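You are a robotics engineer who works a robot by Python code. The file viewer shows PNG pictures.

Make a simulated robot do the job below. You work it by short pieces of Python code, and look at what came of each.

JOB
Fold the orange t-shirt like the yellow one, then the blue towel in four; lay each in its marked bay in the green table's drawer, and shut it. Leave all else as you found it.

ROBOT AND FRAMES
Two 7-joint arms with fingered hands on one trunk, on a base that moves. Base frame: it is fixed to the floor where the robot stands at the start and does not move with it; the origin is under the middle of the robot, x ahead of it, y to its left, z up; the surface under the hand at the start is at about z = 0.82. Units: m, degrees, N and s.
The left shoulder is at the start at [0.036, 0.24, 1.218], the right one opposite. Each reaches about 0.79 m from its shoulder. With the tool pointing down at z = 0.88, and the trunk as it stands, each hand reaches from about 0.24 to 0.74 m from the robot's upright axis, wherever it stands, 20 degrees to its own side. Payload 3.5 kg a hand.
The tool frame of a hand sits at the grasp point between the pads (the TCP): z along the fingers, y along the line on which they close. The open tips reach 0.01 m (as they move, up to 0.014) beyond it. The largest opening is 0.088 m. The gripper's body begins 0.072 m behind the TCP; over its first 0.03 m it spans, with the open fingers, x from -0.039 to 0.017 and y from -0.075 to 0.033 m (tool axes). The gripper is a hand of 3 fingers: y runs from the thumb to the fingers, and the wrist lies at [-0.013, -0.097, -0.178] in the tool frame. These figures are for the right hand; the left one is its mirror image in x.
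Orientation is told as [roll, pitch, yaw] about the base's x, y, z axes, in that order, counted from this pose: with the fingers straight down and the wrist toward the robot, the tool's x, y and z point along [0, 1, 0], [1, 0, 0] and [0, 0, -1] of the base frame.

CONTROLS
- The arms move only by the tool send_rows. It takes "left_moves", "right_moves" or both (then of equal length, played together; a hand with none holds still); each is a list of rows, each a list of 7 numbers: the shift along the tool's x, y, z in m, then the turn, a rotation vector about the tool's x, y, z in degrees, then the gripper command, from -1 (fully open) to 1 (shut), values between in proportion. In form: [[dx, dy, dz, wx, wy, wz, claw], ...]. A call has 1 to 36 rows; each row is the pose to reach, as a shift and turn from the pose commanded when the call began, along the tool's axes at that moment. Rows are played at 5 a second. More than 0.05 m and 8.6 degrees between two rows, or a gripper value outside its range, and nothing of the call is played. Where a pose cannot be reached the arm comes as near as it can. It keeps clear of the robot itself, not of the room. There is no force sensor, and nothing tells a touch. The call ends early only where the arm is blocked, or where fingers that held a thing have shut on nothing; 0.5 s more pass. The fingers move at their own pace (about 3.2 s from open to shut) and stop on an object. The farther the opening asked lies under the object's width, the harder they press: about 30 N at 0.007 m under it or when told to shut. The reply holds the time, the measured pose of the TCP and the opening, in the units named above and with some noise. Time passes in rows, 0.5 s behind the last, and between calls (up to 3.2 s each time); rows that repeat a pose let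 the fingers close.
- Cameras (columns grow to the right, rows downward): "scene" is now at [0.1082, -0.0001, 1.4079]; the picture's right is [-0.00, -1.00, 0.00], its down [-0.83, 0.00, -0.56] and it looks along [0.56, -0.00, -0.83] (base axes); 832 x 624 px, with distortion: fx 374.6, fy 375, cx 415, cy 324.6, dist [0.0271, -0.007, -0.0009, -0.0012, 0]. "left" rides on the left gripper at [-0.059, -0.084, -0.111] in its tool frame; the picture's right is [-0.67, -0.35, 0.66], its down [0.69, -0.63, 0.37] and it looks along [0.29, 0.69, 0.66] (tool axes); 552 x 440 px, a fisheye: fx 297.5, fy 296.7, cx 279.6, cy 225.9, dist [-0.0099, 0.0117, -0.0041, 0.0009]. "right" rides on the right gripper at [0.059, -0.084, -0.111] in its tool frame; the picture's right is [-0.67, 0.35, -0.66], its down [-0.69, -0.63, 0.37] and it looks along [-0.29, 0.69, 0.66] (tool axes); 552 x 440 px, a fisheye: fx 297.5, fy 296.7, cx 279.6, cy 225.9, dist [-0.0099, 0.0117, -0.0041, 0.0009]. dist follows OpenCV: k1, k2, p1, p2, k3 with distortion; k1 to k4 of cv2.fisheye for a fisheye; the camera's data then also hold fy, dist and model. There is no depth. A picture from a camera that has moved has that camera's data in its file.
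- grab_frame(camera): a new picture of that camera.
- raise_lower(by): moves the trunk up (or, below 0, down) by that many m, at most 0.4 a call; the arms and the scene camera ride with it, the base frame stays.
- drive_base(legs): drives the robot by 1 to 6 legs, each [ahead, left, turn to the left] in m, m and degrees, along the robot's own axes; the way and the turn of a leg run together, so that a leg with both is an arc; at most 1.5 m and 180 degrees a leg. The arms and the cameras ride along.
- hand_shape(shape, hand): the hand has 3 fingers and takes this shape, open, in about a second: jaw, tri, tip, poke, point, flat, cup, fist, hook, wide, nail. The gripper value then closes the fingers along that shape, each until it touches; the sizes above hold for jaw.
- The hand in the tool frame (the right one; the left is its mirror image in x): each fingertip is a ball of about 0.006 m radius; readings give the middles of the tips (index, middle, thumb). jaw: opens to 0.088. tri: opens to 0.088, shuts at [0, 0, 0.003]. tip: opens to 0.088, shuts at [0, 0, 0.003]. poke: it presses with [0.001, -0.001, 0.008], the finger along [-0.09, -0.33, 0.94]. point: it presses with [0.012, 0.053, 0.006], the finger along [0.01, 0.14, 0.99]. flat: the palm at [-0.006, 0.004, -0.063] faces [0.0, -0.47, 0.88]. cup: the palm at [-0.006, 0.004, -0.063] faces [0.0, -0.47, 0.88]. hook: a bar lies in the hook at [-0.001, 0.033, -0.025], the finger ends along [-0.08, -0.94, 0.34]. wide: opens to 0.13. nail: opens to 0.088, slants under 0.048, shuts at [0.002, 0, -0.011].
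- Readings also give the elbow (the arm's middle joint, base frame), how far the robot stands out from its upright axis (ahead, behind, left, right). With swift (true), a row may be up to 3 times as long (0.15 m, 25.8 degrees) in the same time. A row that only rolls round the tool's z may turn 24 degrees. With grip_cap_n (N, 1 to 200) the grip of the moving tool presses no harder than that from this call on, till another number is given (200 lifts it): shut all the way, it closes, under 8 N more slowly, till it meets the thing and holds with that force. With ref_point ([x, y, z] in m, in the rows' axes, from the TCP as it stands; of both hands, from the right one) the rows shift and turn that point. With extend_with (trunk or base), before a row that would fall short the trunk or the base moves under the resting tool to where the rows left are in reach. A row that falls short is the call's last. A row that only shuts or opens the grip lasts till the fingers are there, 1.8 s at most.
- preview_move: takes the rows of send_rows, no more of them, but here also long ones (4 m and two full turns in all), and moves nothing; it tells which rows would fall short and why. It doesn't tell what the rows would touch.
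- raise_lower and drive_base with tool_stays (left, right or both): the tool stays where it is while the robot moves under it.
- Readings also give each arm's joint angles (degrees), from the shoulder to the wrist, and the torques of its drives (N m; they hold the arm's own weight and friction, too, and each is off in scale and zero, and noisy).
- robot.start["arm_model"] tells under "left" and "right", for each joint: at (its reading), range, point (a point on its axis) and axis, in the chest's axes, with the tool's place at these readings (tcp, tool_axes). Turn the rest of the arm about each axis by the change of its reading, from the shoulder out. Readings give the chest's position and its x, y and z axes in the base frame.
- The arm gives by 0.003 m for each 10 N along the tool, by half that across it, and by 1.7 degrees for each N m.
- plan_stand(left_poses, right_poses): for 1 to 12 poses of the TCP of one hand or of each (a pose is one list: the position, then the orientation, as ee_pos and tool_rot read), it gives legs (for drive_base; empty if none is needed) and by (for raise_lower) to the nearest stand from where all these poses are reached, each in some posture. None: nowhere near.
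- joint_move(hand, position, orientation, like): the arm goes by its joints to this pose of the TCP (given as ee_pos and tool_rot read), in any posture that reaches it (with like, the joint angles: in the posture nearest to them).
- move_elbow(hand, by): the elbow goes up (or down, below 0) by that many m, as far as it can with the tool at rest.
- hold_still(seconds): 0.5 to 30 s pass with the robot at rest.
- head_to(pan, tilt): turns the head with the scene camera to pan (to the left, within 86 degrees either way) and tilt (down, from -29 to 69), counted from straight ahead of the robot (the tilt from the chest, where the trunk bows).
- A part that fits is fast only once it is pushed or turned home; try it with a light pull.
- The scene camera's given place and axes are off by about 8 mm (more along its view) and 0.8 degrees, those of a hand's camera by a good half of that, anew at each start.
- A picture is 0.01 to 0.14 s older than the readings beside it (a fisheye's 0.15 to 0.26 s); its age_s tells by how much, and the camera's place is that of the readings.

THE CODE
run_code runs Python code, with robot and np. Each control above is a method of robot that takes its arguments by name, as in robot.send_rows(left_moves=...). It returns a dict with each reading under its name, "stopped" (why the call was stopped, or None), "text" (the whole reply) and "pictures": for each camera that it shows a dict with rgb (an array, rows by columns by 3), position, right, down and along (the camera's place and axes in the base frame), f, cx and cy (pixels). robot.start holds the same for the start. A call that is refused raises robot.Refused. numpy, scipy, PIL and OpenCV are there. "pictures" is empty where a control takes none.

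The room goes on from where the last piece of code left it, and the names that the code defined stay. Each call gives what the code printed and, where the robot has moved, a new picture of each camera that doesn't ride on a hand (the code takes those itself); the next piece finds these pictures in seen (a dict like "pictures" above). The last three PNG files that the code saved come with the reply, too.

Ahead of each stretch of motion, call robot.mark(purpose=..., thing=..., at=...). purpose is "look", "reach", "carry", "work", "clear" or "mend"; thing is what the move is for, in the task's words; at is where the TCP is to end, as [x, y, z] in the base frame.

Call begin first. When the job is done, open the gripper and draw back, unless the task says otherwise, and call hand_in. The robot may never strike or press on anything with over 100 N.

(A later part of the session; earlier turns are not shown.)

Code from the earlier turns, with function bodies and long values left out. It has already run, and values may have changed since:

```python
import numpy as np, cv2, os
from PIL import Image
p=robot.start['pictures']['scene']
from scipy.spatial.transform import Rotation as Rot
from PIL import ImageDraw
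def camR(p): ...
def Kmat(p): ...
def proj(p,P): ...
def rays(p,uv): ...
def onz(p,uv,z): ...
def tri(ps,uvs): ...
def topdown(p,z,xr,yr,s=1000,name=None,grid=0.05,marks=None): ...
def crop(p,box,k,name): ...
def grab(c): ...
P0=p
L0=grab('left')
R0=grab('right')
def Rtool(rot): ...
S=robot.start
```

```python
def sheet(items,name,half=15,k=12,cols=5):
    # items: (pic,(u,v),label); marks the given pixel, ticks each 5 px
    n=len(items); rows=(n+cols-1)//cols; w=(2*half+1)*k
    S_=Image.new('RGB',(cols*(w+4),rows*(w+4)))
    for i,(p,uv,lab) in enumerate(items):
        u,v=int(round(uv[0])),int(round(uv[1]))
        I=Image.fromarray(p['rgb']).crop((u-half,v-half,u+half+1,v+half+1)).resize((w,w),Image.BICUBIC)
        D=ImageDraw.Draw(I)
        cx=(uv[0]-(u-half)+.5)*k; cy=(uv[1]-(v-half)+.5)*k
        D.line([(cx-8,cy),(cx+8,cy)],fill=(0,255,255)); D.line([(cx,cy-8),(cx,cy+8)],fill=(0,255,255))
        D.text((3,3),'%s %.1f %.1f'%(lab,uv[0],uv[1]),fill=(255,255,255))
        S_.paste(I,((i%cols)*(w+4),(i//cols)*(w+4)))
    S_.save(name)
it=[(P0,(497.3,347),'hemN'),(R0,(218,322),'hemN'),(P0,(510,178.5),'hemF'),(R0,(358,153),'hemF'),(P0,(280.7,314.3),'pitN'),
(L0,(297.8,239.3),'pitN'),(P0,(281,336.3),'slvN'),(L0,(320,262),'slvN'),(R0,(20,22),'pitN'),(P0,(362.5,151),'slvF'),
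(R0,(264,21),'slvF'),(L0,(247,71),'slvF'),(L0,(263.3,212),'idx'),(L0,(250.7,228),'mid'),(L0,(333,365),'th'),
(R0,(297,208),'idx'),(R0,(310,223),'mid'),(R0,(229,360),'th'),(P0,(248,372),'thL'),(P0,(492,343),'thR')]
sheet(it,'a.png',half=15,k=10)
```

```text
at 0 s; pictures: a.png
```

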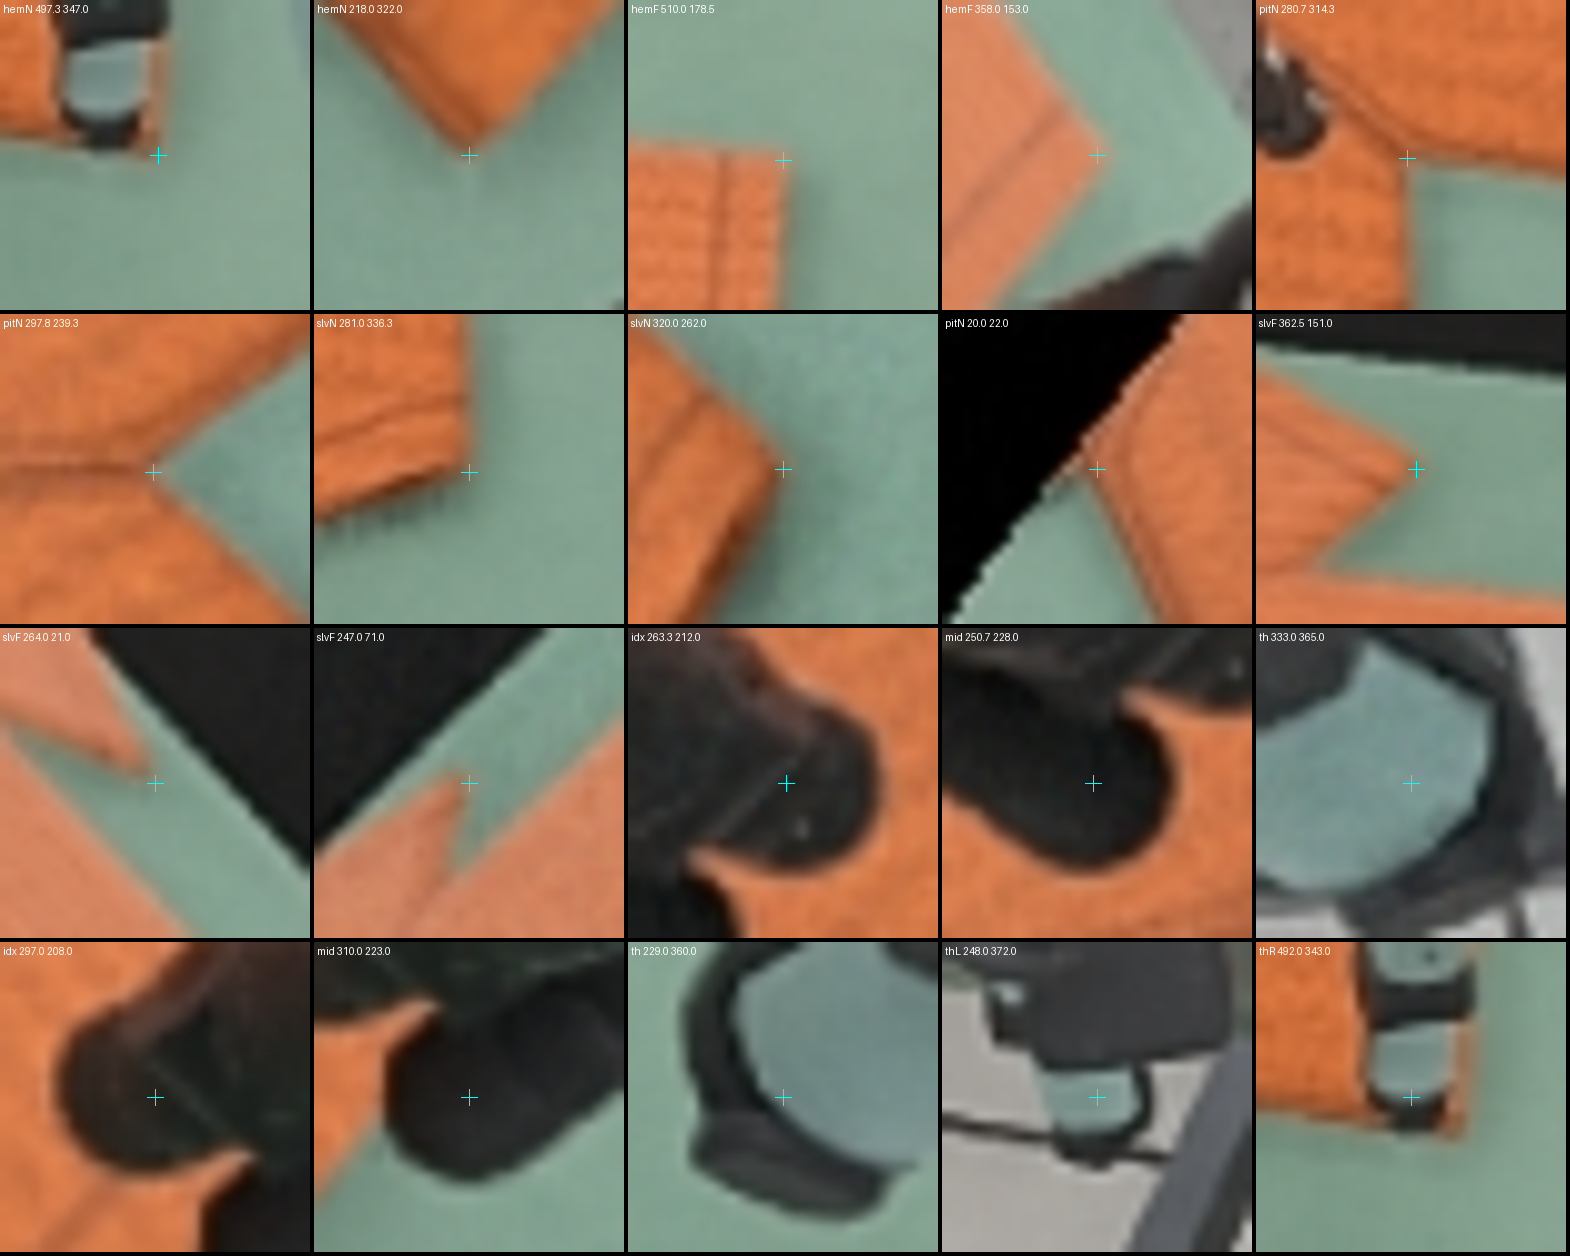

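```python
from scipy.optimize import least_squares
def corr(p,c):
    q=dict(p); R=camR(p); U,_,Vt=np.linalg.svd(R); R=U@Vt
    q['position']=np.array(p['position'])+R.T@c[:3]
    Rn=Rot.from_rotvec(c[3:]).as_matrix().T@R
    q['right'],q['down'],q['along']=Rn; return q
def tips(S,h):
    R=Rtool(S[h+'_tool_rot']); T=np.array(S[h+'_ee_pos']); return [T+R@np.array(t) for t in S[h+'_fingertips']]
tl,tr=tips(S,'left'),tips(S,'right')
known=[('scene',P0,tl[0],(268.3,310.8),1),('scene',P0,tl[1],(258.5,310.8),1),('scene',P0,tl[2],(247.7,374),1.5),('scene',P0,tr[2],(491.8,342.5),1),
('left',L0,tl[0],(263.8,212),1.5),('left',L0,tl[1],(250,228),1.5),('left',L0,tl[2],(333,367),3),
('right',R0,tr[0],(296,206.8),1.5),('right',R0,tr[1],(310,223),1.5),('right',R0,tr[2],(231,361),3)]
feat={'hemN':[('scene',P0,(497.3,347)),('right',R0,(218,322))],
'hemS':[('scene',P0,(489.5,345)),('right',R0,(210.5,307.5)),('left',L0,(545.7,48.3))],
'hemF':[('scene',P0,(510.5,177.8)),('right',R0,(359,152))],
'pitN':[('scene',P0,(280.7,314.3)),('left',L0,(297.8,239.3)),('right',R0,(19,22.3))],
'slvN':[('scene',P0,(281,336.3)),('left',L0,(320,262))],
'slvF':[('scene',P0,(363,150.7)),('right',R0,(263.5,20.7)),('left',L0,(246.7,69.7))]}
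del feat['hemS'][0]
names=list(feat); ci={'scene':0,'left':1,'right':2}
def res(x):
    C=x[:18].reshape(3,6); z=x[18]; r=[]
    for i in range(3):
        s=(0.006,0.010) if i==0 else (0.003,0.006)
        r+=list(C[i,:3]/s[0])+list(C[i,3:]/s[1])
    for c,p,X,uv,s in known: r+=list((proj(corr(p,C[ci[c]]),X)[0]-uv)/s)
    for j,n in enumerate(names):
        X=x[19+3*j:22+3*j]; r.append((X[2]-z)/0.002)
        for c,p,uv in feat[n]: r+=list((proj(corr(p,C[ci[c]]),X)[0]-uv)/0.7)
    return np.array(r)
x0=np.r_[np.zeros(18),0.82,np.concatenate([onz(feat[n][0][1],feat[n][0][2],0.82)[0] for n in names])]
sol=least_squares(res,x0,x_scale=0.01)
np.set_printoptions(precision=4,suppress=True,linewidth=160)
print(sol.cost,sol.x[:18].reshape(3,6),sol.x[18],np.sqrt(np.linalg.inv(sol.jac.T@sol.jac)[18,18]))
print(dict(zip(names,sol.x[19:].reshape(-1,3))))
CAL={c:sol.x[:18].reshape(3,6)[i] for c,i in ci.items()}
P0c=corr(P0,CAL['scene']); L0c=corr(L0,CAL['left']); R0c=corr(R0,CAL['right'])
zt=sol.x[18]
print('table corners',onz(P0c,[(235.5,128),(788,180),(264,362),(831,459),(520,405)],zt-0.003))
print('left cam table',onz(L0c,[(158,387),(400,279),(551,158)],zt-0.003))
topdown(L0c,zt,(0.2,1.2),(-0.4,0.7),900,'b.png')
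```

```text
8.509243275537894 [[ 0.0039 -0.0069 -0.0017 -0.0036 -0.0044  0.0046]
 [ 0.0002  0.0003  0.0047 -0.0061  0.0011 -0.0048]
 [-0.0024  0.003   0.0013  0.0006  0.0045  0.0055]] 0.817594866632714 0.003351935793927982
{'hemN': array([ 0.4582, -0.1541,  0.8181]), 'hemS': array([ 0.4649, -0.141 ,  0.8179]), 'hemF': array([ 0.959 , -0.2499,  0.8172]), 'pitN': array([0.5366, 0.258 , 0.8171]), 'slvN': array([0.4872, 0.2484, 0.8175]), 'slvF': array([1.0833, 0.1352, 0.8178])}
table corners [[ 1.2026  0.5136  0.8146]
 [ 0.9348 -0.9372  0.8146]
 [ 0.4341  0.2686  0.8146]
 [ 0.2606 -0.6327  0.8146]
 [ 0.3487 -0.1779  0.8146]]
left cam table [[ 0.508   0.6443  0.8146]
 [ 0.41    0.1895  0.8146]
 [ 0.3827 -0.003   0.8146]]
at 0 s; pictures: b.png
```

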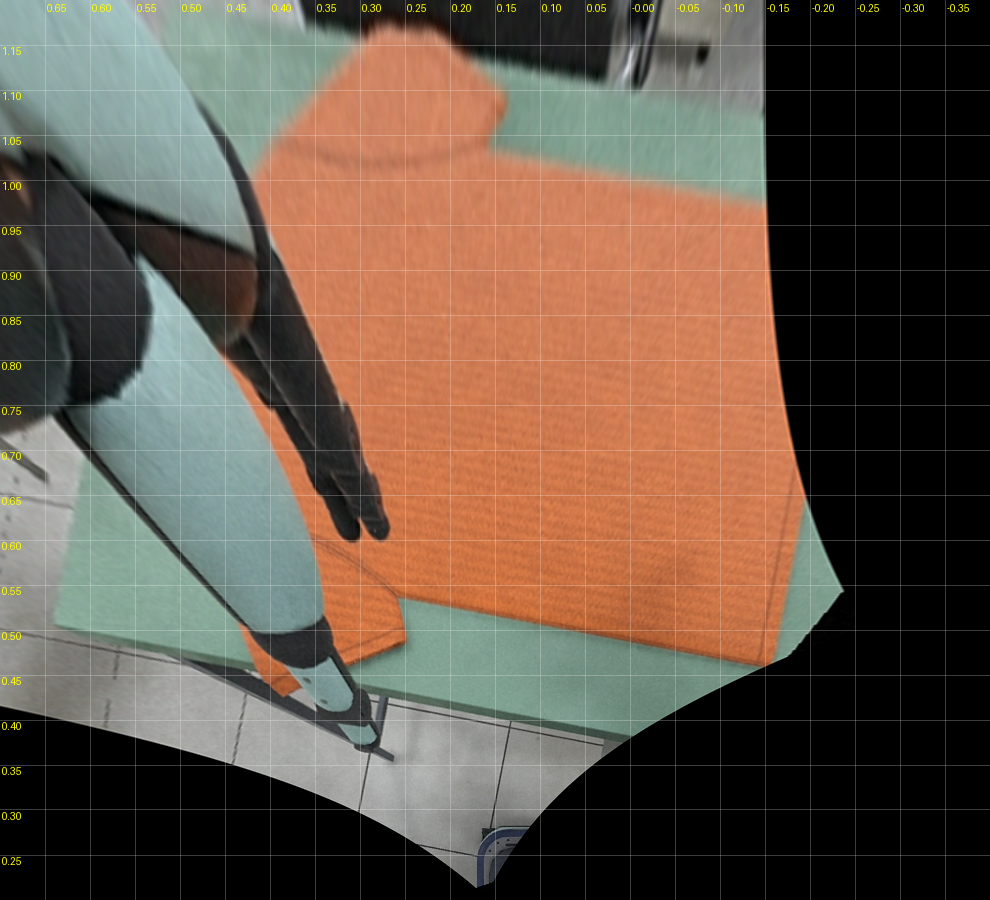

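```python
TH=np.radians(-10.65); TO=np.array([0.508,0.644])
def mkT():
    global EA,EB
    EA=np.array([np.cos(TH),np.sin(TH)]); EB=np.array([-np.sin(TH),np.cos(TH)])
mkT()
def toT(P):
    P=np.atleast_2d(np.array(P,float)); d=P[:,:2]-TO; o=P.copy(); o[:,0]=d@EA; o[:,1]=d@EB; return o
def toW(Q):
    Q=np.atleast_2d(np.array(Q,float)); o=Q.copy(); o[:,:2]=TO+np.outer(Q[:,0],EA)+np.outer(Q[:,1],EB); return o
def tdT(p,z,ar,br,s=1000,name=None,grid=0.05,marks=None):
    H=int((ar[1]-ar[0])*s); W=int((br[1]-br[0])*s)
    A,B=np.meshgrid(ar[1]-np.arange(H)/s,br[1]-np.arange(W)/s,indexing='ij')
    uv=proj(p,toW(np.c_[A.ravel(),B.ravel(),np.full(A.size,z)])).astype(np.float32).reshape(H,W,2)
    im=cv2.remap(p['rgb'],uv[...,0],uv[...,1],cv2.INTER_CUBIC)
    if name:
        I=Image.fromarray(im); D=ImageDraw.Draw(I,'RGBA')
        if grid:
            for x in np.arange(np.ceil(ar[0]/grid)*grid,ar[1],grid):
                r=(ar[1]-x)*s; D.line([(0,r),(W,r)],fill=(255,255,255,60)); D.text((2,r),'%.2f'%x,fill=(0,0,0,255),stroke_width=1,stroke_fill=(255,255,255))
            for y in np.arange(np.ceil(br[0]/grid)*grid,br[1],grid):
                c=(br[1]-y)*s; D.line([(c,0),(c,H)],fill=(255,255,255,60)); D.text((c+2,2),'%.2f'%y,fill=(0,0,0,255),stroke_width=1,stroke_fill=(255,255,255))
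        if marks is not None:
            for m in marks:
                r=(ar[1]-m[0])*s; c=(br[1]-m[1])*s; D.ellipse([c-4,r-4,c+4,r+4],outline=(0,0,255,255),width=2)
        I.save(name)
    return im
ZT=0.815
tdT(P0c,0.818,(-0.15,0.8),(-1.55,0.05),1100,'a.png')
tdT(P0c,0.84,(0.3,0.8),(-1.55,-1.0),1600,'b.png')
print('robot in T',toT([0,0,0]))
AM=robot.start['arm_model']
def fk(h,q,full=False):
    m=AM[h]; R=np.eye(3); t=np.zeros(3); pts=[]; axs=[]
    for i in range(7):
        a=np.array(m['axis'][i]); a=a/np.linalg.norm(a); p=np.array(m['point'][i])
        pts.append(R@p+t); axs.append(R@a)
        Ri=cv2.Rodrigues(a*np.radians(q[i]-m['at'][i]))[0]
        t=t+R@(p-Ri@p); R=R@Ri
    P=R@np.array(m['tcp'])+t; Rt=R@np.array(m['tool_axes']).T
    return (P,Rt,np.array(pts),np.array(axs)) if full else (P,Rt)
for h in AM:
    pts=np.array(AM[h]['point']); print(np.linalg.norm(pts[3]-pts[1]),np.linalg.norm(pts[5]-pts[3]),np.linalg.norm(pts[6]-pts[5]))
r=robot.preview_move(left_moves=[[0,0.36,0.15,0,0,0,0]]); print(r['text'])
r=robot.preview_move(left_moves=[[0,0.1,0.1,0,0,0,0]]); print(r)
```

```text
robot in T [[-0.3802 -0.7268  0.    ]]
0.30248831382385666 0.2873498390464139 0.05500418165921571
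0.3025280978686112 0.2873251816322405 0.054928863086723366
left hand would fall short: row 1 (row 1: the arm is stretched; short by 0.045 m and 0.0 degrees; the last pose is in reach with the trunk moved by -0.15 m; with extend_with the robot looks for a place from which the rows are in reach)
left fingertips at the last pose, as now bent (base frame): [[0.79, 0.208, 0.824], [0.791, 0.222, 0.823], [0.691, 0.213, 0.826]]
{'stopped': None, 'text': 'every row is in reach\nleft fingertips at the last pose, as now bent (base frame): [[0.53, 0.208, 0.875], [0.531, 0.222, 0.874], [0.431, 0.213, 0.876]]', 'every row is in reach': '', 'left fingertips at the last pose, as now bent (base frame)': [[0.53, 0.208, 0.875], [0.531, 0.222, 0.874], [0.431, 0.213, 0.876]], 'pictures': {}}
at 0 s; pictures: scene, a.png, b.png
```

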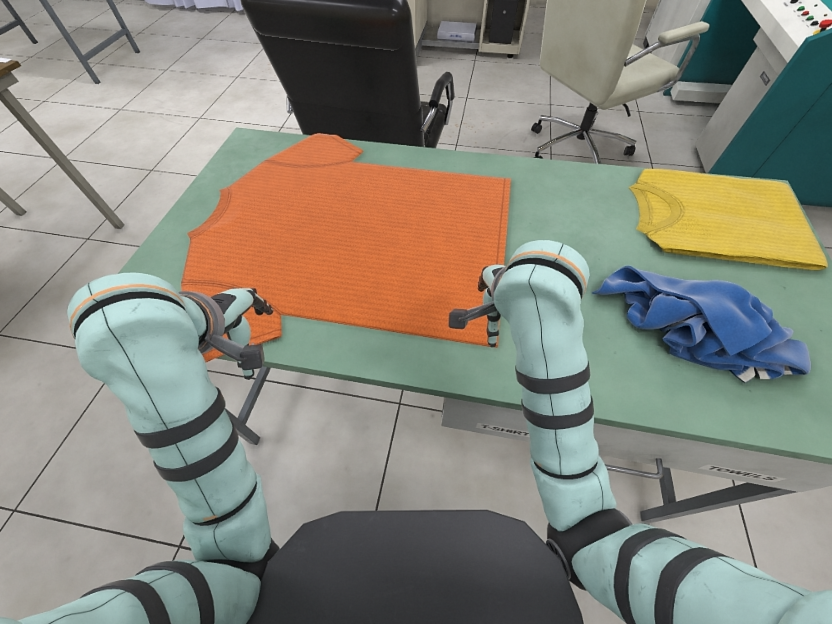

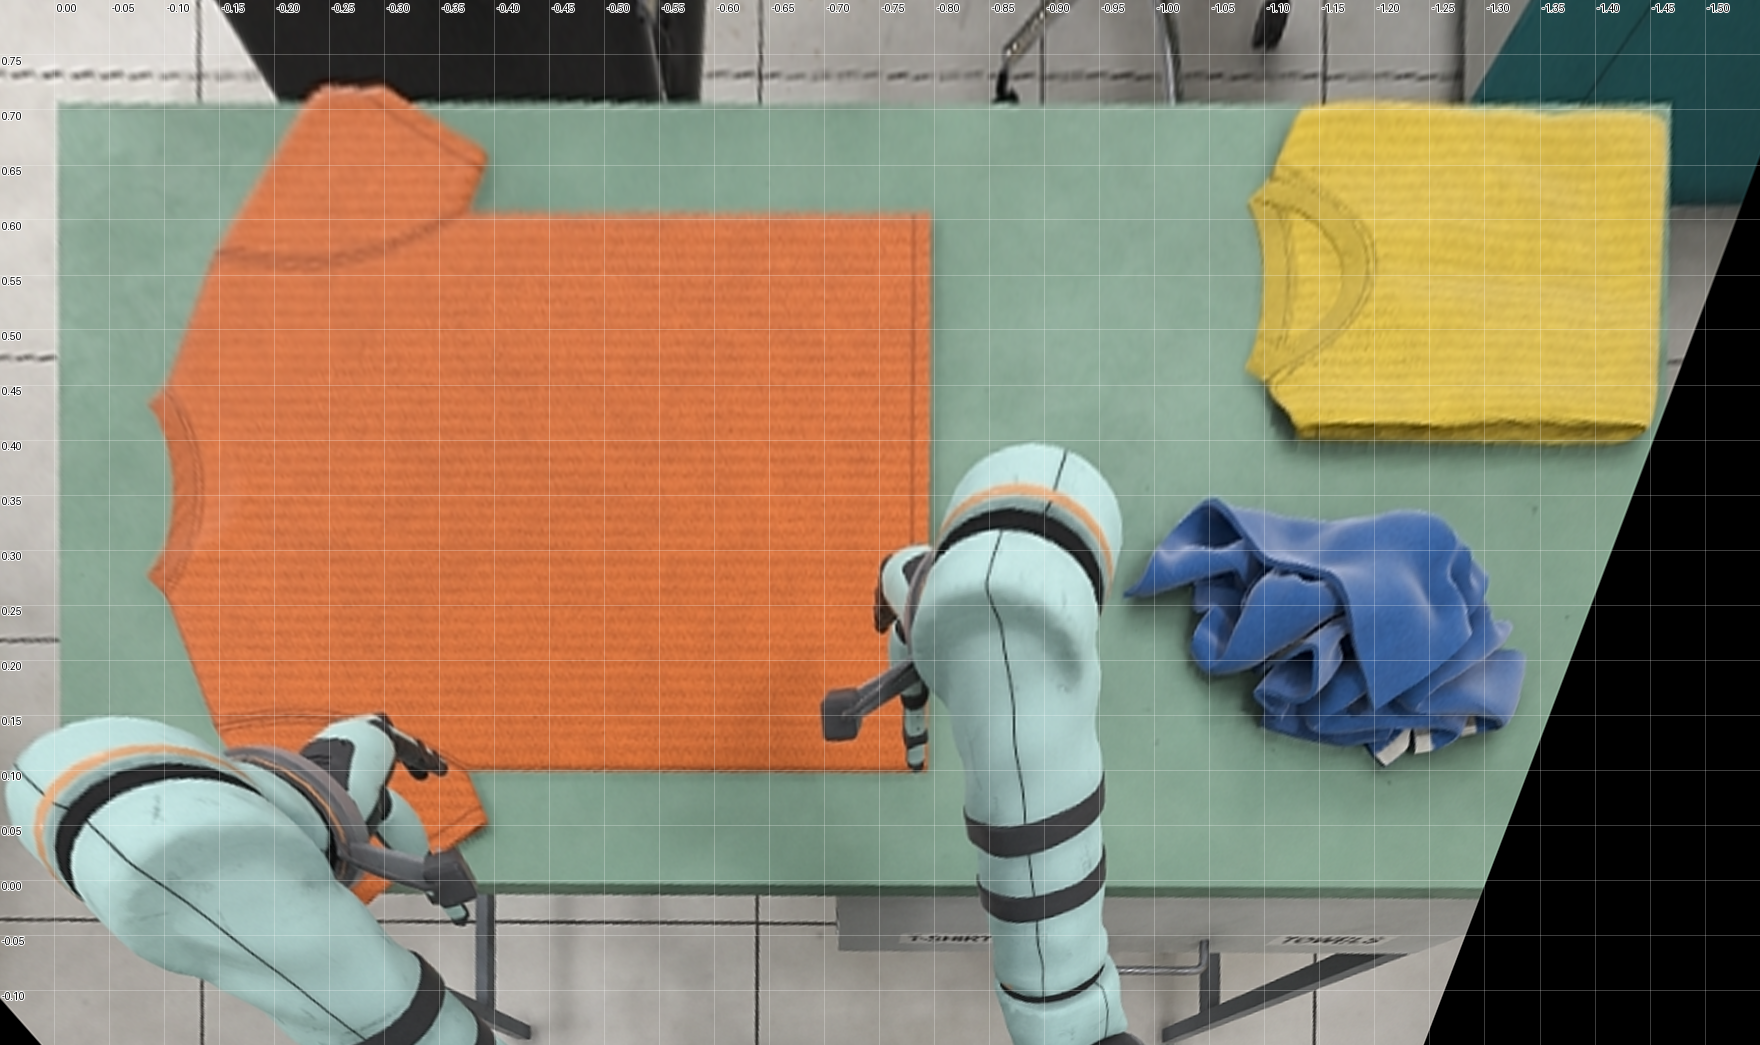

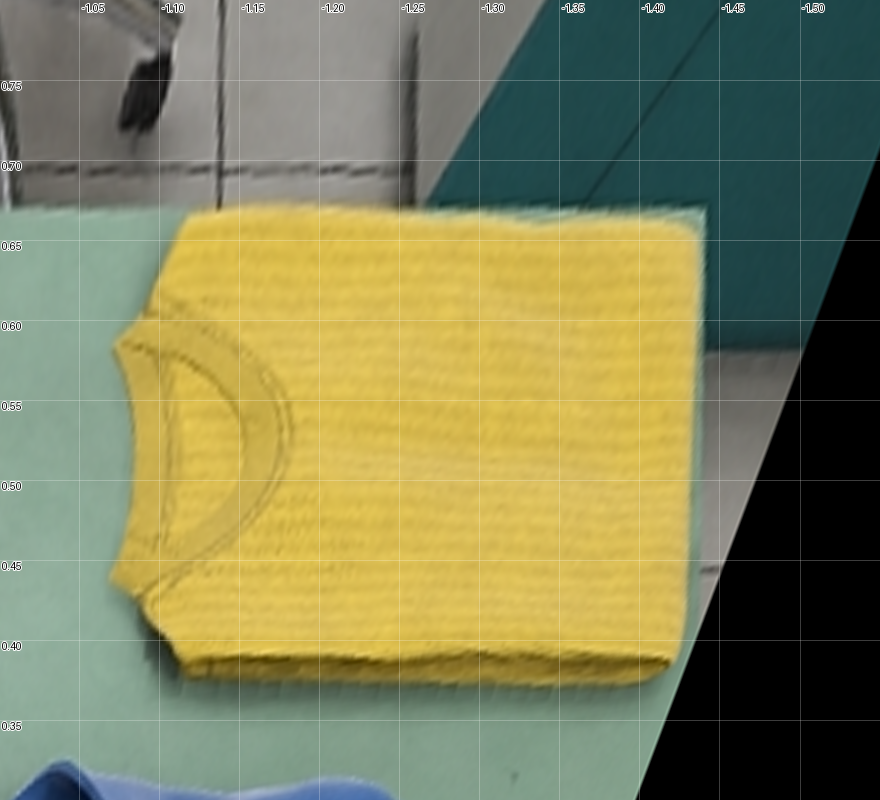

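```python
from scipy.spatial.transform import Slerp
ST=dict(robot.start); CMD={}; CLAW={'left':-1.,'right':-1.}; LOG=[]
def upd(r):
    for k,v in r.items():
        if k not in('pictures','text'): ST[k]=v
    return r
def sync(hs=('left','right')):
    for h in hs: CMD[h]=(np.array(ST[h+'_ee_pos'],float),Rtool(ST[h+'_tool_rot']))
sync()
def claw(w): return float(np.clip(1-2*w/0.088,-1,1))
def RT(roll=0,pitch=0,yaw=0):   # tool orientation told in table axes
    return Rot.from_euler('z',TH).as_matrix()@Rtool([roll,pitch,yaw])
def W(a,b,z): return toW([a,b,z])[0]
def torows(h,poses):
    P0_,R0_=CMD[h]; rows=[]
    for P,R,c in poses:
        rows.append([float(v) for v in np.r_[R0_.T@(P-P0_),np.degrees(Rot.from_matrix(R0_.T@R).as_rotvec()),c]])
    return rows
def show(r=None):
    for h in('left','right'):
        print(h,'T',toT(ST[h+'_ee_pos'])[0],'err',(np.array(ST[h+'_ee_pos'])-CMD[h][0]).round(4),'w',ST[h+'_grip_width'],'q',ST[h+'_joint angles'],'tq',ST[h+'_joint torques'],'elbowT',toT(ST[h+'_elbow'])[0].round(3))
    x=ST['robot x, y, heading']; print('t',ST['time_s'],'base T',toT([x[0],x[1],0])[0,:2],round(x[2]-np.degrees(TH),1),'chest',ST['chest position'],ST['trunk travel left (down, up)'],'stopped',ST.get('stopped'))
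def play(left=None,right=None,preview=False,quiet=False,**kw):
    d={h:p for h,p in(('left',left),('right',right)) if p is not None}
    n=max(len(p) for p in d.values())
    d={h:list(p)+[p[-1]]*(n-len(p)) for h,p in d.items()}
    if preview:
        idx=np.unique(np.linspace(0,n-1,min(n,36)).round().astype(int))
        r=robot.preview_move(**{h+'_moves':torows(h,[p[i] for i in idx]) for h,p in d.items()}); print(r['text'].split('\nleft fingertips')[0].split('\nright fingertips')[0]); return r
    for s in range(0,n,36):
        r=robot.send_rows(**{h+'_moves':torows(h,p[s:s+36]) for h,p in d.items()},**kw); upd(r)
        for h,p in d.items():
            e=p[s:s+36][-1]; CMD[h]=(e[0].copy(),e[1].copy()); CLAW[h]=e[2]
        bad=r['stopped'] or any(np.linalg.norm(np.array(r[h+'_ee_pos'])-CMD[h][0])>0.012 for h in d)
        if bad:
            print('!!',r['text'][:600]); sync(list(d)); break
    if not quiet: show()
    return r
def ease(n): 
    t=np.arange(1,n+1)/n; return 0.5*t+0.5*(0.5-0.5*np.cos(np.pi*t))
def path(h,way,n=None,step=0.035,rstep=6.0,start=None,smooth=True):
    # way: list of (P,R or None,claw or None); returns poses along a rounded path
    P,R=CMD[h] if start is None else start[:2]; c=CLAW[h] if start is None else start[2]
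    Ps=[P];Rs=[R];cs=[c]
    for w in way:
        Ps.append(np.array(w[0],float)); Rs.append(Rs[-1] if len(w)<2 or w[1] is None else w[1]); cs.append(cs[-1] if len(w)<3 or w[2] is None else w[2])
    L=[max(np.linalg.norm(Ps[i+1]-Ps[i])/step,np.degrees(Rot.from_matrix(Rs[i].T@Rs[i+1]).magnitude())/rstep,1e-3) for i in range(len(way))]
    s=np.r_[0,np.cumsum(L)]
    if n is None: n=max(1,int(np.ceil(s[-1])))
    u=np.minimum(ease(n)*s[-1],s[-1]); sl=Slerp(s,Rot.from_matrix(np.array(Rs)))
    if smooth and len(way)>1:
        from scipy.interpolate import PchipInterpolator
        Q=toW(PchipInterpolator(s,toT(np.array(Ps)))(u))
    else: Q=np.stack([np.interp(u,s,np.array(Ps)[:,k]) for k in range(3)],1)
    return [(Q[i],sl(u[i]).as_matrix(),float(np.interp(u[i],s,cs))) for i in range(n)]
def both(wl,wr,**kw):
    n=max(len(path('left',wl,**kw)),len(path('right',wr,**kw))); kw['n']=n
    return path('left',wl,**kw),path('right',wr,**kw)
def leg_to(a,b,hd=0):
    x,y,t=ST['robot x, y, heading']; t=np.radians(t); G=W(a,b,0)[:2]; dt=np.radians(hd)+TH-t
    d=np.array([[np.cos(t),np.sin(t)],[-np.sin(t),np.cos(t)]])@(G-[x,y])
    if abs(dt)>1e-4:
        V=np.array([[np.sin(dt),-(1-np.cos(dt))],[1-np.cos(dt),np.sin(dt)]])/dt; d=np.linalg.solve(V,d)
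    return [float(d[0]),float(d[1]),float(np.degrees(dt))]
def drive(legs,**kw):
    r=upd(robot.drive_base(legs=legs,**kw)); sync(); 
    if r['stopped']: print('!!',r['text'][:500])
    show(); return r
def pic(c): return corr(grab(c),CAL[c])
# own IK, for checks
def chest_at(a,b,hd=0,dz=0):
    Rz=Rot.from_euler('z',np.radians(hd)+TH).as_matrix(); Rc=np.array(robot.start['chest axes']).T
    return W(a,b,0)+Rz@np.array([-0.008,0,1.219+dz]),Rz@Rc
def chest_now(): return np.array(ST['chest position']),np.array(ST['chest axes']).T
def ik(h,P,R,q0,ch,it=60,wmid=0.02):
    Pc=ch[1].T@(P-ch[0]); Rc=ch[1].T@R; q=np.array(q0,float); rg=np.array(AM[h]['range'])
    for _ in range(it):
        p,r,pts,ax=fk(h,q,True); e=np.r_[Pc-p,0.3*cv2.Rodrigues(Rc@r.T)[0].ravel()]
        if np.linalg.norm(e)<3e-4: break
        J=np.vstack([np.cross(ax,p-pts).T,0.3*ax.T])
        free=np.ones(7)
        for _2 in range(3):
            Jf=J*free; dq=np.degrees(Jf.T@np.linalg.solve(Jf@Jf.T+3e-4*np.eye(6),e))
            hit=((q+dq<rg[:,0]+2)&(dq<0))|((q+dq>rg[:,1]-2)&(dq>0))
            if not (hit&(free>0)).any(): break
            free[hit]=0
        dq*=min(1,10/max(1e-6,np.abs(dq).max())); q=np.clip(q+dq,rg[:,0]+1,rg[:,1]-1)
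    p,r,pts,ax=fk(h,q,True)
    return q,np.linalg.norm(e),toT(ch[0]+pts@ch[1].T)
def simik(h,poses,ch,q0=None,pr=True):
    q=np.array(ST[h+'_joint angles'] if q0 is None else q0); out=[]
    for P,R,*_ in poses:
        q,e,pts=ik(h,P,R,q,ch); out.append((q,e,pts))
        if pr: print(h,toT(P)[0].round(3),'e %.3f'%e,q.round(0),'elb',pts[3].round(2))
    return out
ch=chest_at(-0.42,-0.52)
simik('left',[(W(*p),RT()) for p in[(0.0,-0.28,0.95),(0.03,-0.26,0.83),(-0.145,-0.26,0.86),(0.04,-0.26,0.98),(0.22,-0.26,0.85)]],ch)
simik('right',[(W(*p),RT()) for p in[(0.0,-0.68,0.95),(0.12,-0.775,0.83),(-0.055,-0.775,0.86),(0.04,-0.775,0.92),(0.135,-0.775,0.85)]],ch)
print(leg_to(-0.42,-0.52))
```

```text
left [ 0.   -0.28  0.95] e 0.000 [  15.    0.    7.  130.   48. -130.   44.] elb [-0.3  -0.28  0.93]
left [ 0.03 -0.26  0.83] e 0.000 [  7.  10.   1. 110.  35. -91.  32.] elb [-0.34 -0.23  0.92]
left [-0.145 -0.26   0.86 ] e 0.143 [ -9.  18.   2. 110.  47. -76.  21.] elb [-0.43 -0.18  0.93]
left [ 0.04 -0.26  0.98] e 0.000 [  23.   15.    5.  123.   61. -132.   57.] elb [-0.26 -0.21  0.95]
left [ 0.22 -0.26  0.85] e 0.000 [ 43.  19.  -7.  60.  37. -71.  30.] elb [-0.16 -0.22  1.02]
right [-0.   -0.68  0.95] e 0.000 [  16.   -3.   -8.  128.   37. -129.   54.] elb [-0.3  -0.73  0.93]
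right [ 0.12  -0.775  0.83 ] e 0.000 [ 23.  17.  -5.  90.  36. -83.  36.] elb [-0.26 -0.84  0.95]
right [-0.055 -0.775  0.86 ] e 0.000 [ -5.  16.  -4. 130.  39. -99.  42.] elb [-0.41 -0.84  0.93]
right [ 0.04  -0.775  0.92 ] e 0.000 [  16.   15.    1.  119.   48. -114.   47.] elb [-0.29 -0.83  0.94]
right [ 0.135 -0.775  0.85 ] e 0.000 [ 27.  17.  -4.  88.  37. -86.  37.] elb [-0.24 -0.83  0.96]
[-0.022382926210216647, 0.2107912276945728, -10.35]
at 0 s; pictures: none, as the robot has not moved
```

```python
def ik(h,P,R,q0,ch,it=150):
    Pc=ch[1].T@(P-ch[0]); Rc=ch[1].T@R; q=np.array(q0,float); rg=np.array(AM[h]['range'])
    for _ in range(it):
        p,r,pts,ax=fk(h,q,True); e=np.r_[Pc-p,0.3*cv2.Rodrigues(Rc@r.T)[0].ravel()]
        ne=np.linalg.norm(e)
        if ne<3e-4: break
        J=np.vstack([np.cross(ax,p-pts).T,0.3*ax.T]); es=e*min(1,0.02/ne)
        free=np.ones(7)
        for _2 in range(3):
            Jf=J*free; dq=np.degrees(Jf.T@np.linalg.solve(Jf@Jf.T+3e-4*np.eye(6),es))
            dq*=min(1,6/max(1e-6,np.abs(dq).max()))
            hit=((q<rg[:,0]+2)&(dq<0))|((q>rg[:,1]-2)&(dq>0))
            if not (hit&(free>0)).any(): break
            free[hit]=0
        q=np.clip(q+dq,rg[:,0]+1,rg[:,1]-1)
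    p,r,pts,ax=fk(h,q,True)
    return q,ne,toT(ch[0]+pts@ch[1].T)
o=simik('left',[(W(*p),RT()) for p in[(0.0,-0.28,0.95),(0.03,-0.26,0.83),(-0.145,-0.26,0.86),(0.04,-0.26,0.98),(0.22,-0.26,0.85)]],chest_at(-0.42,-0.52))
robot.mark(purpose='reach',thing='orange t-shirt',at=W(0.0,-0.26,0.95).tolist())
r=drive([leg_to(-0.42,-0.52)])
P1=pic('scene'); L1=pic('left'); R1=pic('right')
tdT(P1,0.818,(-0.15,0.8),(-1.3,0.05),1100,'a.png')
tdT(L1,0.818,(-0.15,0.3),(-0.6,0.05),1500,'b.png')
tdT(R1,0.818,(-0.15,0.3),(-1.0,-0.4),1500,'c.png')
```

```text
left [ 0.   -0.28  0.95] e 0.000 [  15.   -0.    8.  130.   48. -130.   44.] elb [-0.3  -0.28  0.93]
left [ 0.03 -0.26  0.83] e 0.000 [  7.  10.   1. 110.  34. -91.  31.] elb [-0.34 -0.23  0.92]
left [-0.145 -0.26   0.86 ] e 0.000 [-24.   9.  -2. 143.  36. -93.  31.] elb [-0.51 -0.24  0.94]
left [ 0.04 -0.26  0.98] e 0.000 [  25.    5.   11.  123.   55. -135.   49.] elb [-0.25 -0.26  0.95]
left [ 0.22 -0.26  0.85] e 0.000 [ 43.  16.  -1.  60.  34. -72.  26.] elb [-0.16 -0.23  1.01]
left T [-0.0427 -0.3031  0.9753] err [0. 0. 0.] w 0.0876 q [13.9, -4.7, 2.9, 139.7, 52.8, -145.6, 54.7] tq [6.03, -0.48, -0.46, 3.43, -0.07, 0.13, 0.02] elbowT [-0.315 -0.306  0.926]
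right T [ 0.0185 -0.6303  0.9502] err [0. 0. 0.] w 0.0876 q [20.4, -6.1, -12.8, 121.5, 31.8, -127.6, 57.9] tq [6.21, -1.21, 0.19, 4.61, -0.08, 0.16, -0.01] elbowT [-0.282 -0.712  0.938]
t 2.9 base T [-0.4218 -0.5213] 0.5 chest [-0.0114, 0.2133, 1.2195] [-0.295, 0.16] stopped None
at 3 s; pictures: scene, a.png, b.png, c.png
```

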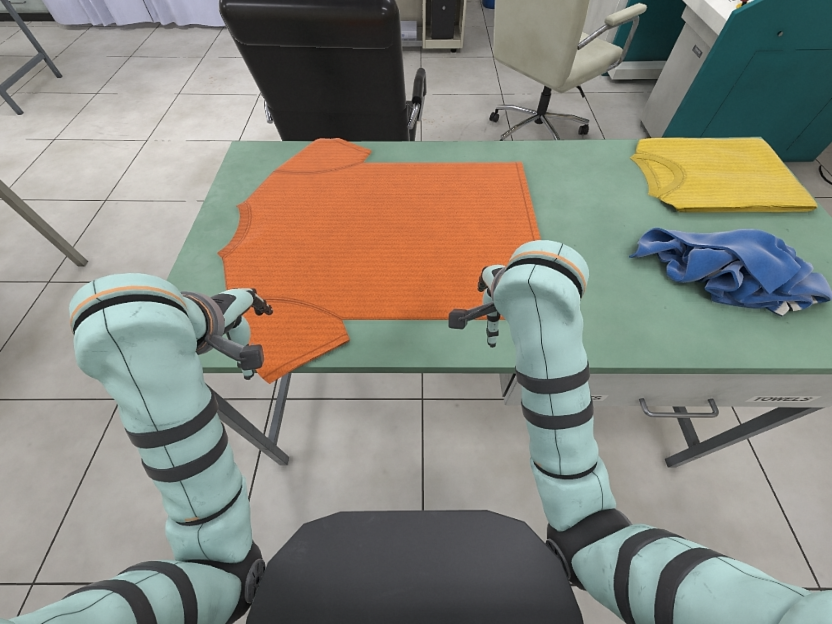

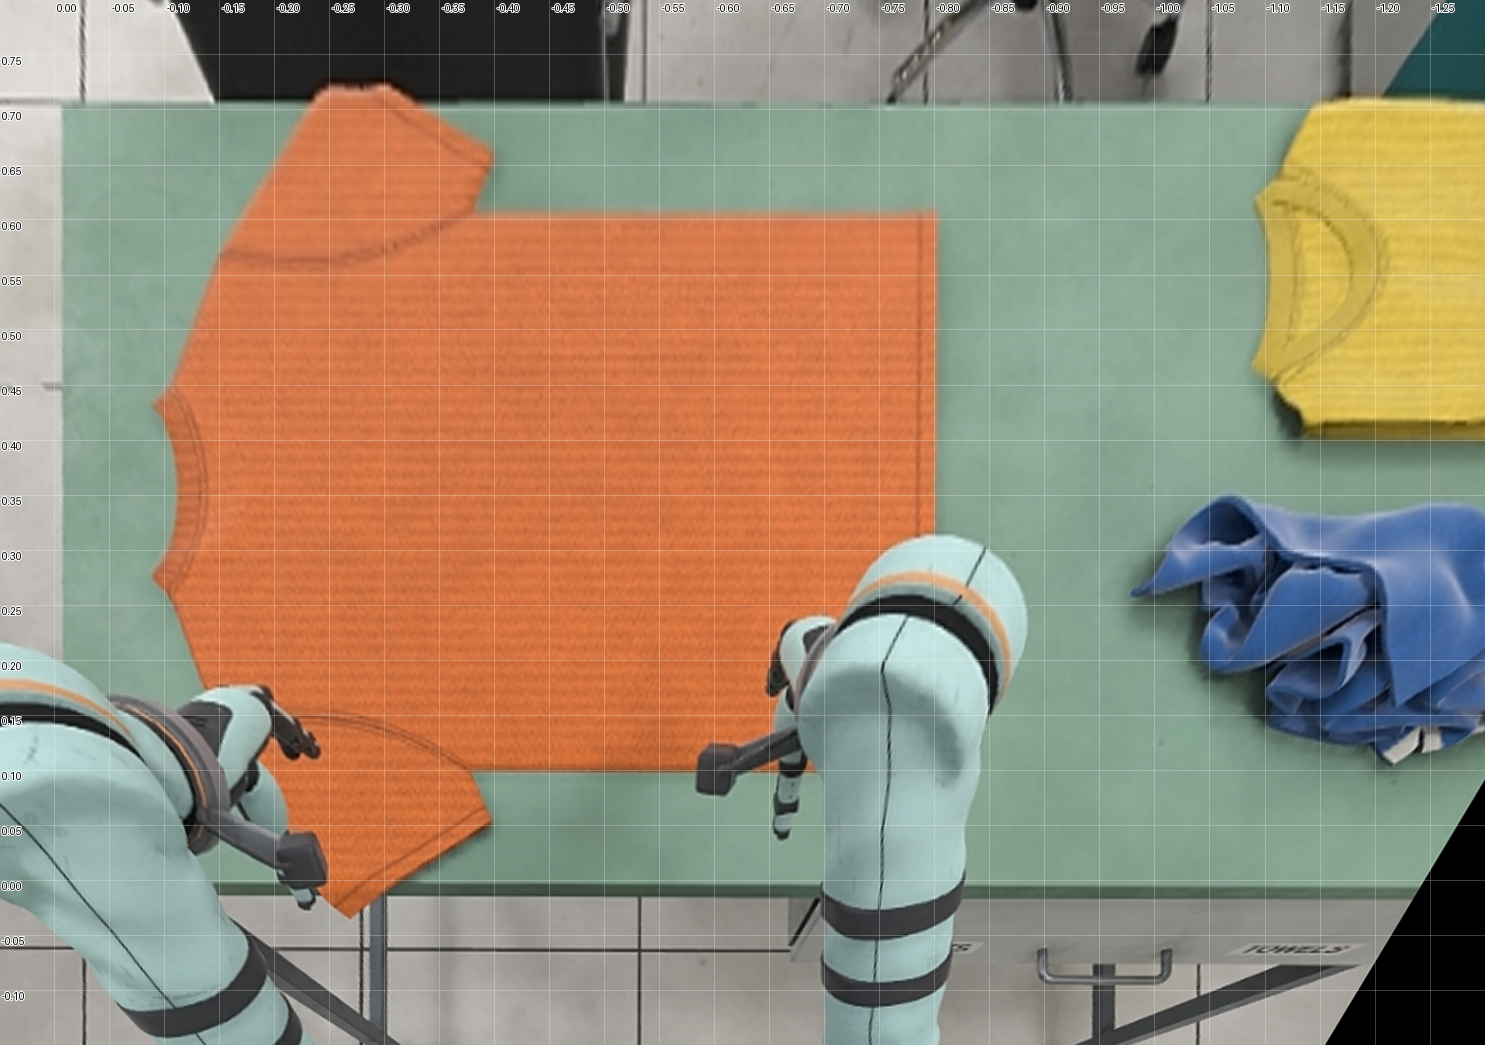

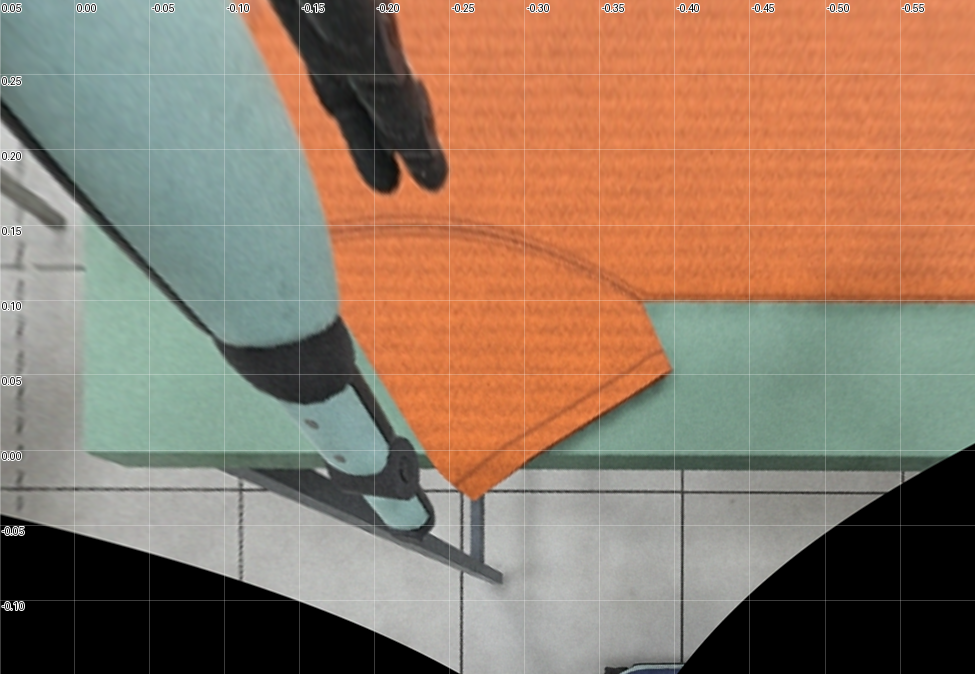

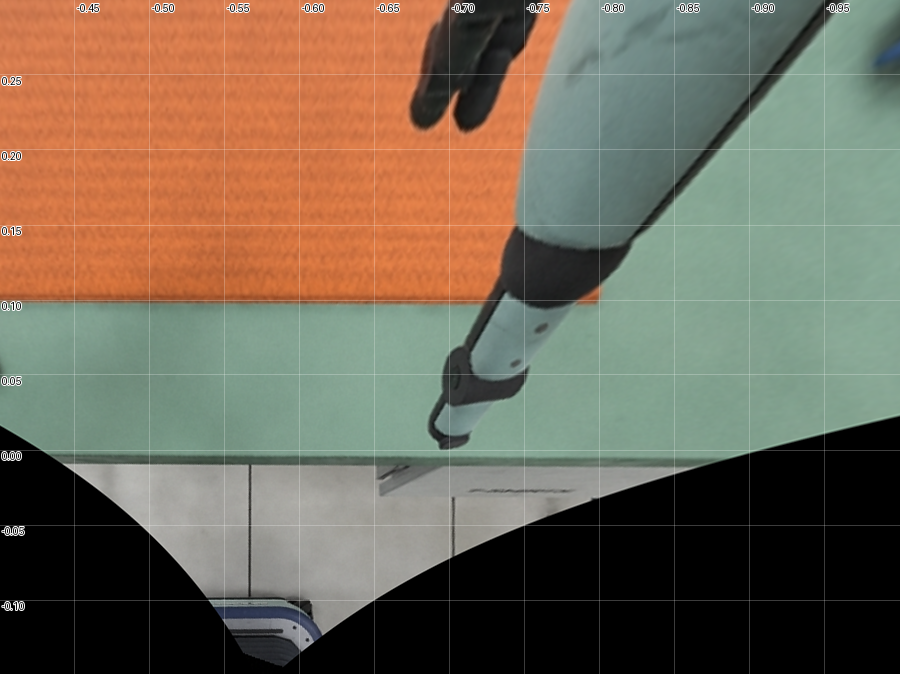

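```python
gl=(0.032,-0.262); gr=(0.132,-0.776)
robot.mark(purpose='reach',thing='orange t-shirt',at=W(*gl,0.83).tolist())
l,r_=both([(W(gl[0]-0.005,gl[1],0.875),RT(),claw(0.04)),(W(*gl,0.838),)],[(W(gr[0]-0.005,gr[1]+0.005,0.875),RT(),claw(0.04)),(W(*gr,0.838),)],step=0.025)
print(len(l)); r=play(l,r_)
print(ST['left_fingertips'],ST['right_fingertips'])
def hands(name='h.png',k=1.5):
    global Lp,Rp
    Lp=pic('left'); Rp=pic('right')
    Image.fromarray(np.hstack([Lp['rgb'],Rp['rgb']])).resize((int(1104*k),int(440*k)),Image.LANCZOS).save(name)
hands()
tdT(Lp,0.818,(-0.08,0.2),(-0.45,-0.1),2500,'b.png',marks=[toT(t)[0] for t in tips(ST,'left')])
tdT(Rp,0.818,(-0.0,0.28),(-0.95,-0.6),2500,'c.png',marks=[toT(t)[0] for t in tips(ST,'right')])
```

```text
10
left T [ 0.0314 -0.2622  0.8396] err [-0.0006 -0.0001  0.0016] w 0.0391 q [9.2, 18.6, -5.8, 110.8, 38.5, -91.4, 41.2] tq [6.52, 2.13, 1.99, 4.83, -0.14, 0.17, 0.02] elbowT [-0.335 -0.188  0.935]
right T [ 0.1309 -0.7766  0.8393] err [-0.0012 -0.0004  0.0013] w 0.0391 q [25.9, 23.4, -10.2, 88.4, 40.2, -82.3, 41.2] tq [8.08, 4.03, 3.13, 5.22, -0.15, 0.25, -0.04] elbowT [-0.242 -0.861  0.971]
t 6.1 base T [-0.4219 -0.5216] 0.5 chest [-0.0109, 0.2123, 1.2192] [-0.295, 0.16] stopped None
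[[-0.0057, 0.0252, 0.0031], [0.0087, 0.0256, 0.0026], [-0.0005, -0.0268, 0.0016]] [[0.0051, 0.0255, 0.0046], [-0.0091, 0.0259, 0.0034], [-0.0003, -0.0268, 0.0038]]
at 6 s; pictures: scene, h.png, b.png, c.png
```

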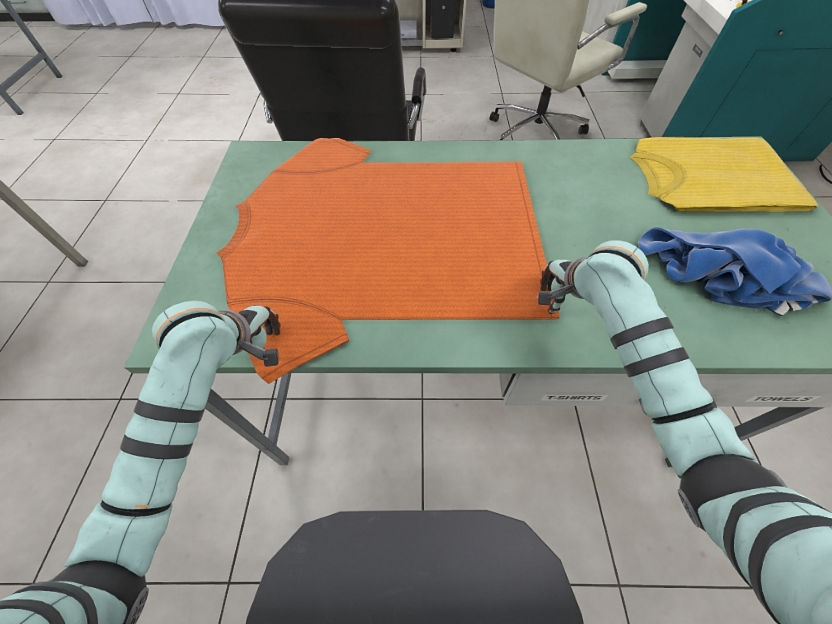

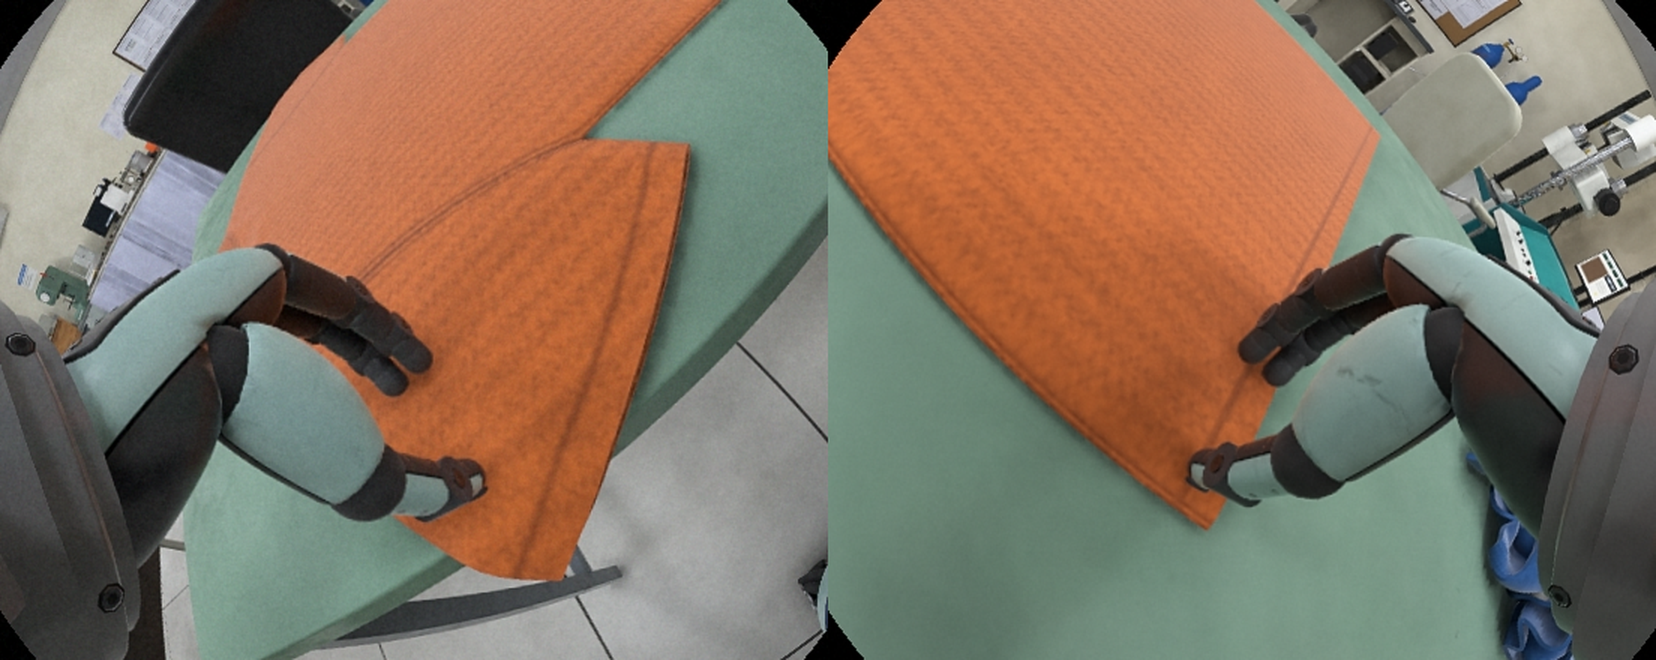

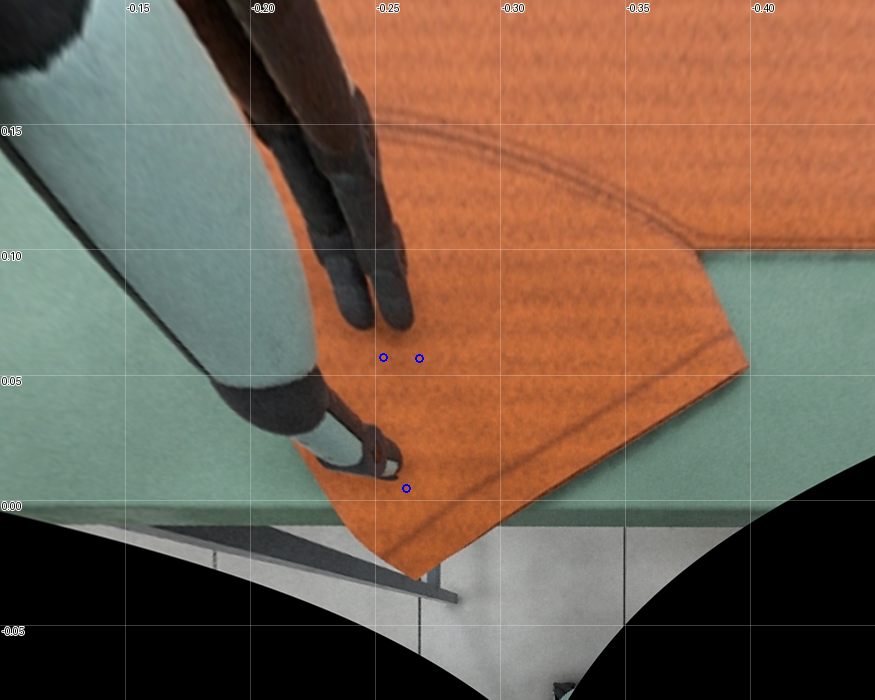

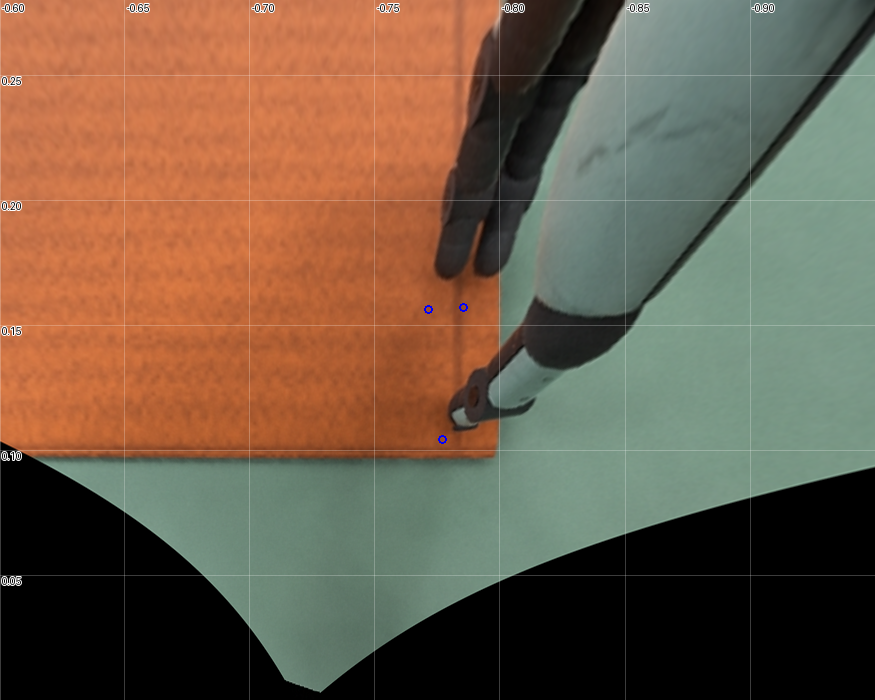

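```python
def force(h,tq0,q0=None):
    # rough tip force from the change of torques
    q=ST[h+'_joint angles']; p,r,pts,ax=fk(h,q,True); J=np.cross(ax,p-pts)
    dt=np.array(ST[h+'_joint torques'])-np.array(tq0)
    F=np.linalg.lstsq(J[:5],-dt[:5],rcond=None)[0]; return (chest_now()[1]@F).round(1)
tq={h:ST[h+'_joint torques'] for h in('left','right')}
l,r_=both([(W(*gl,0.8235),)],[(W(*gr,0.8235),)],step=0.004)
r=play(l,r_)
print(force('left',tq['left']),force('right',tq['right']))
print(ST['left_fingertips'],ST['right_fingertips'])
hands()
```

```text
left T [ 0.0307 -0.2627  0.8304] err [-0.0014 -0.0004  0.0069] w 0.0403 q [8.8, 18.6, -6.5, 109.0, 37.0, -88.4, 40.3] tq [1.21, 1.59, 0.09, 0.72, 0.17, -0.75, -0.06] elbowT [-0.337 -0.189  0.935]
right T [ 0.131  -0.7768  0.8314] err [-0.0011 -0.0006  0.0079] w 0.0405 q [25.9, 23.2, -10.7, 86.5, 38.9, -79.4, 40.2] tq [2.54, 3.26, 0.23, 0.98, 0.24, -0.72, -0.09] elbowT [-0.242 -0.86   0.97 ]
t 7.4 base T [-0.4219 -0.5216] 0.5 chest [-0.0145, 0.2129, 1.2195] [-0.295, 0.16] stopped None
[ 2.   0.1 11.4] [-1.6 -0.1 12.9]
[[-0.0048, 0.0266, 0.0033], [0.0087, 0.0256, 0.0026], [-0.0005, -0.0268, 0.0016]] [[0.0055, 0.0256, 0.0036], [-0.0091, 0.0259, 0.0034], [0.0, -0.0268, 0.0028]]
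at 7 s; pictures: scene, h.png
```

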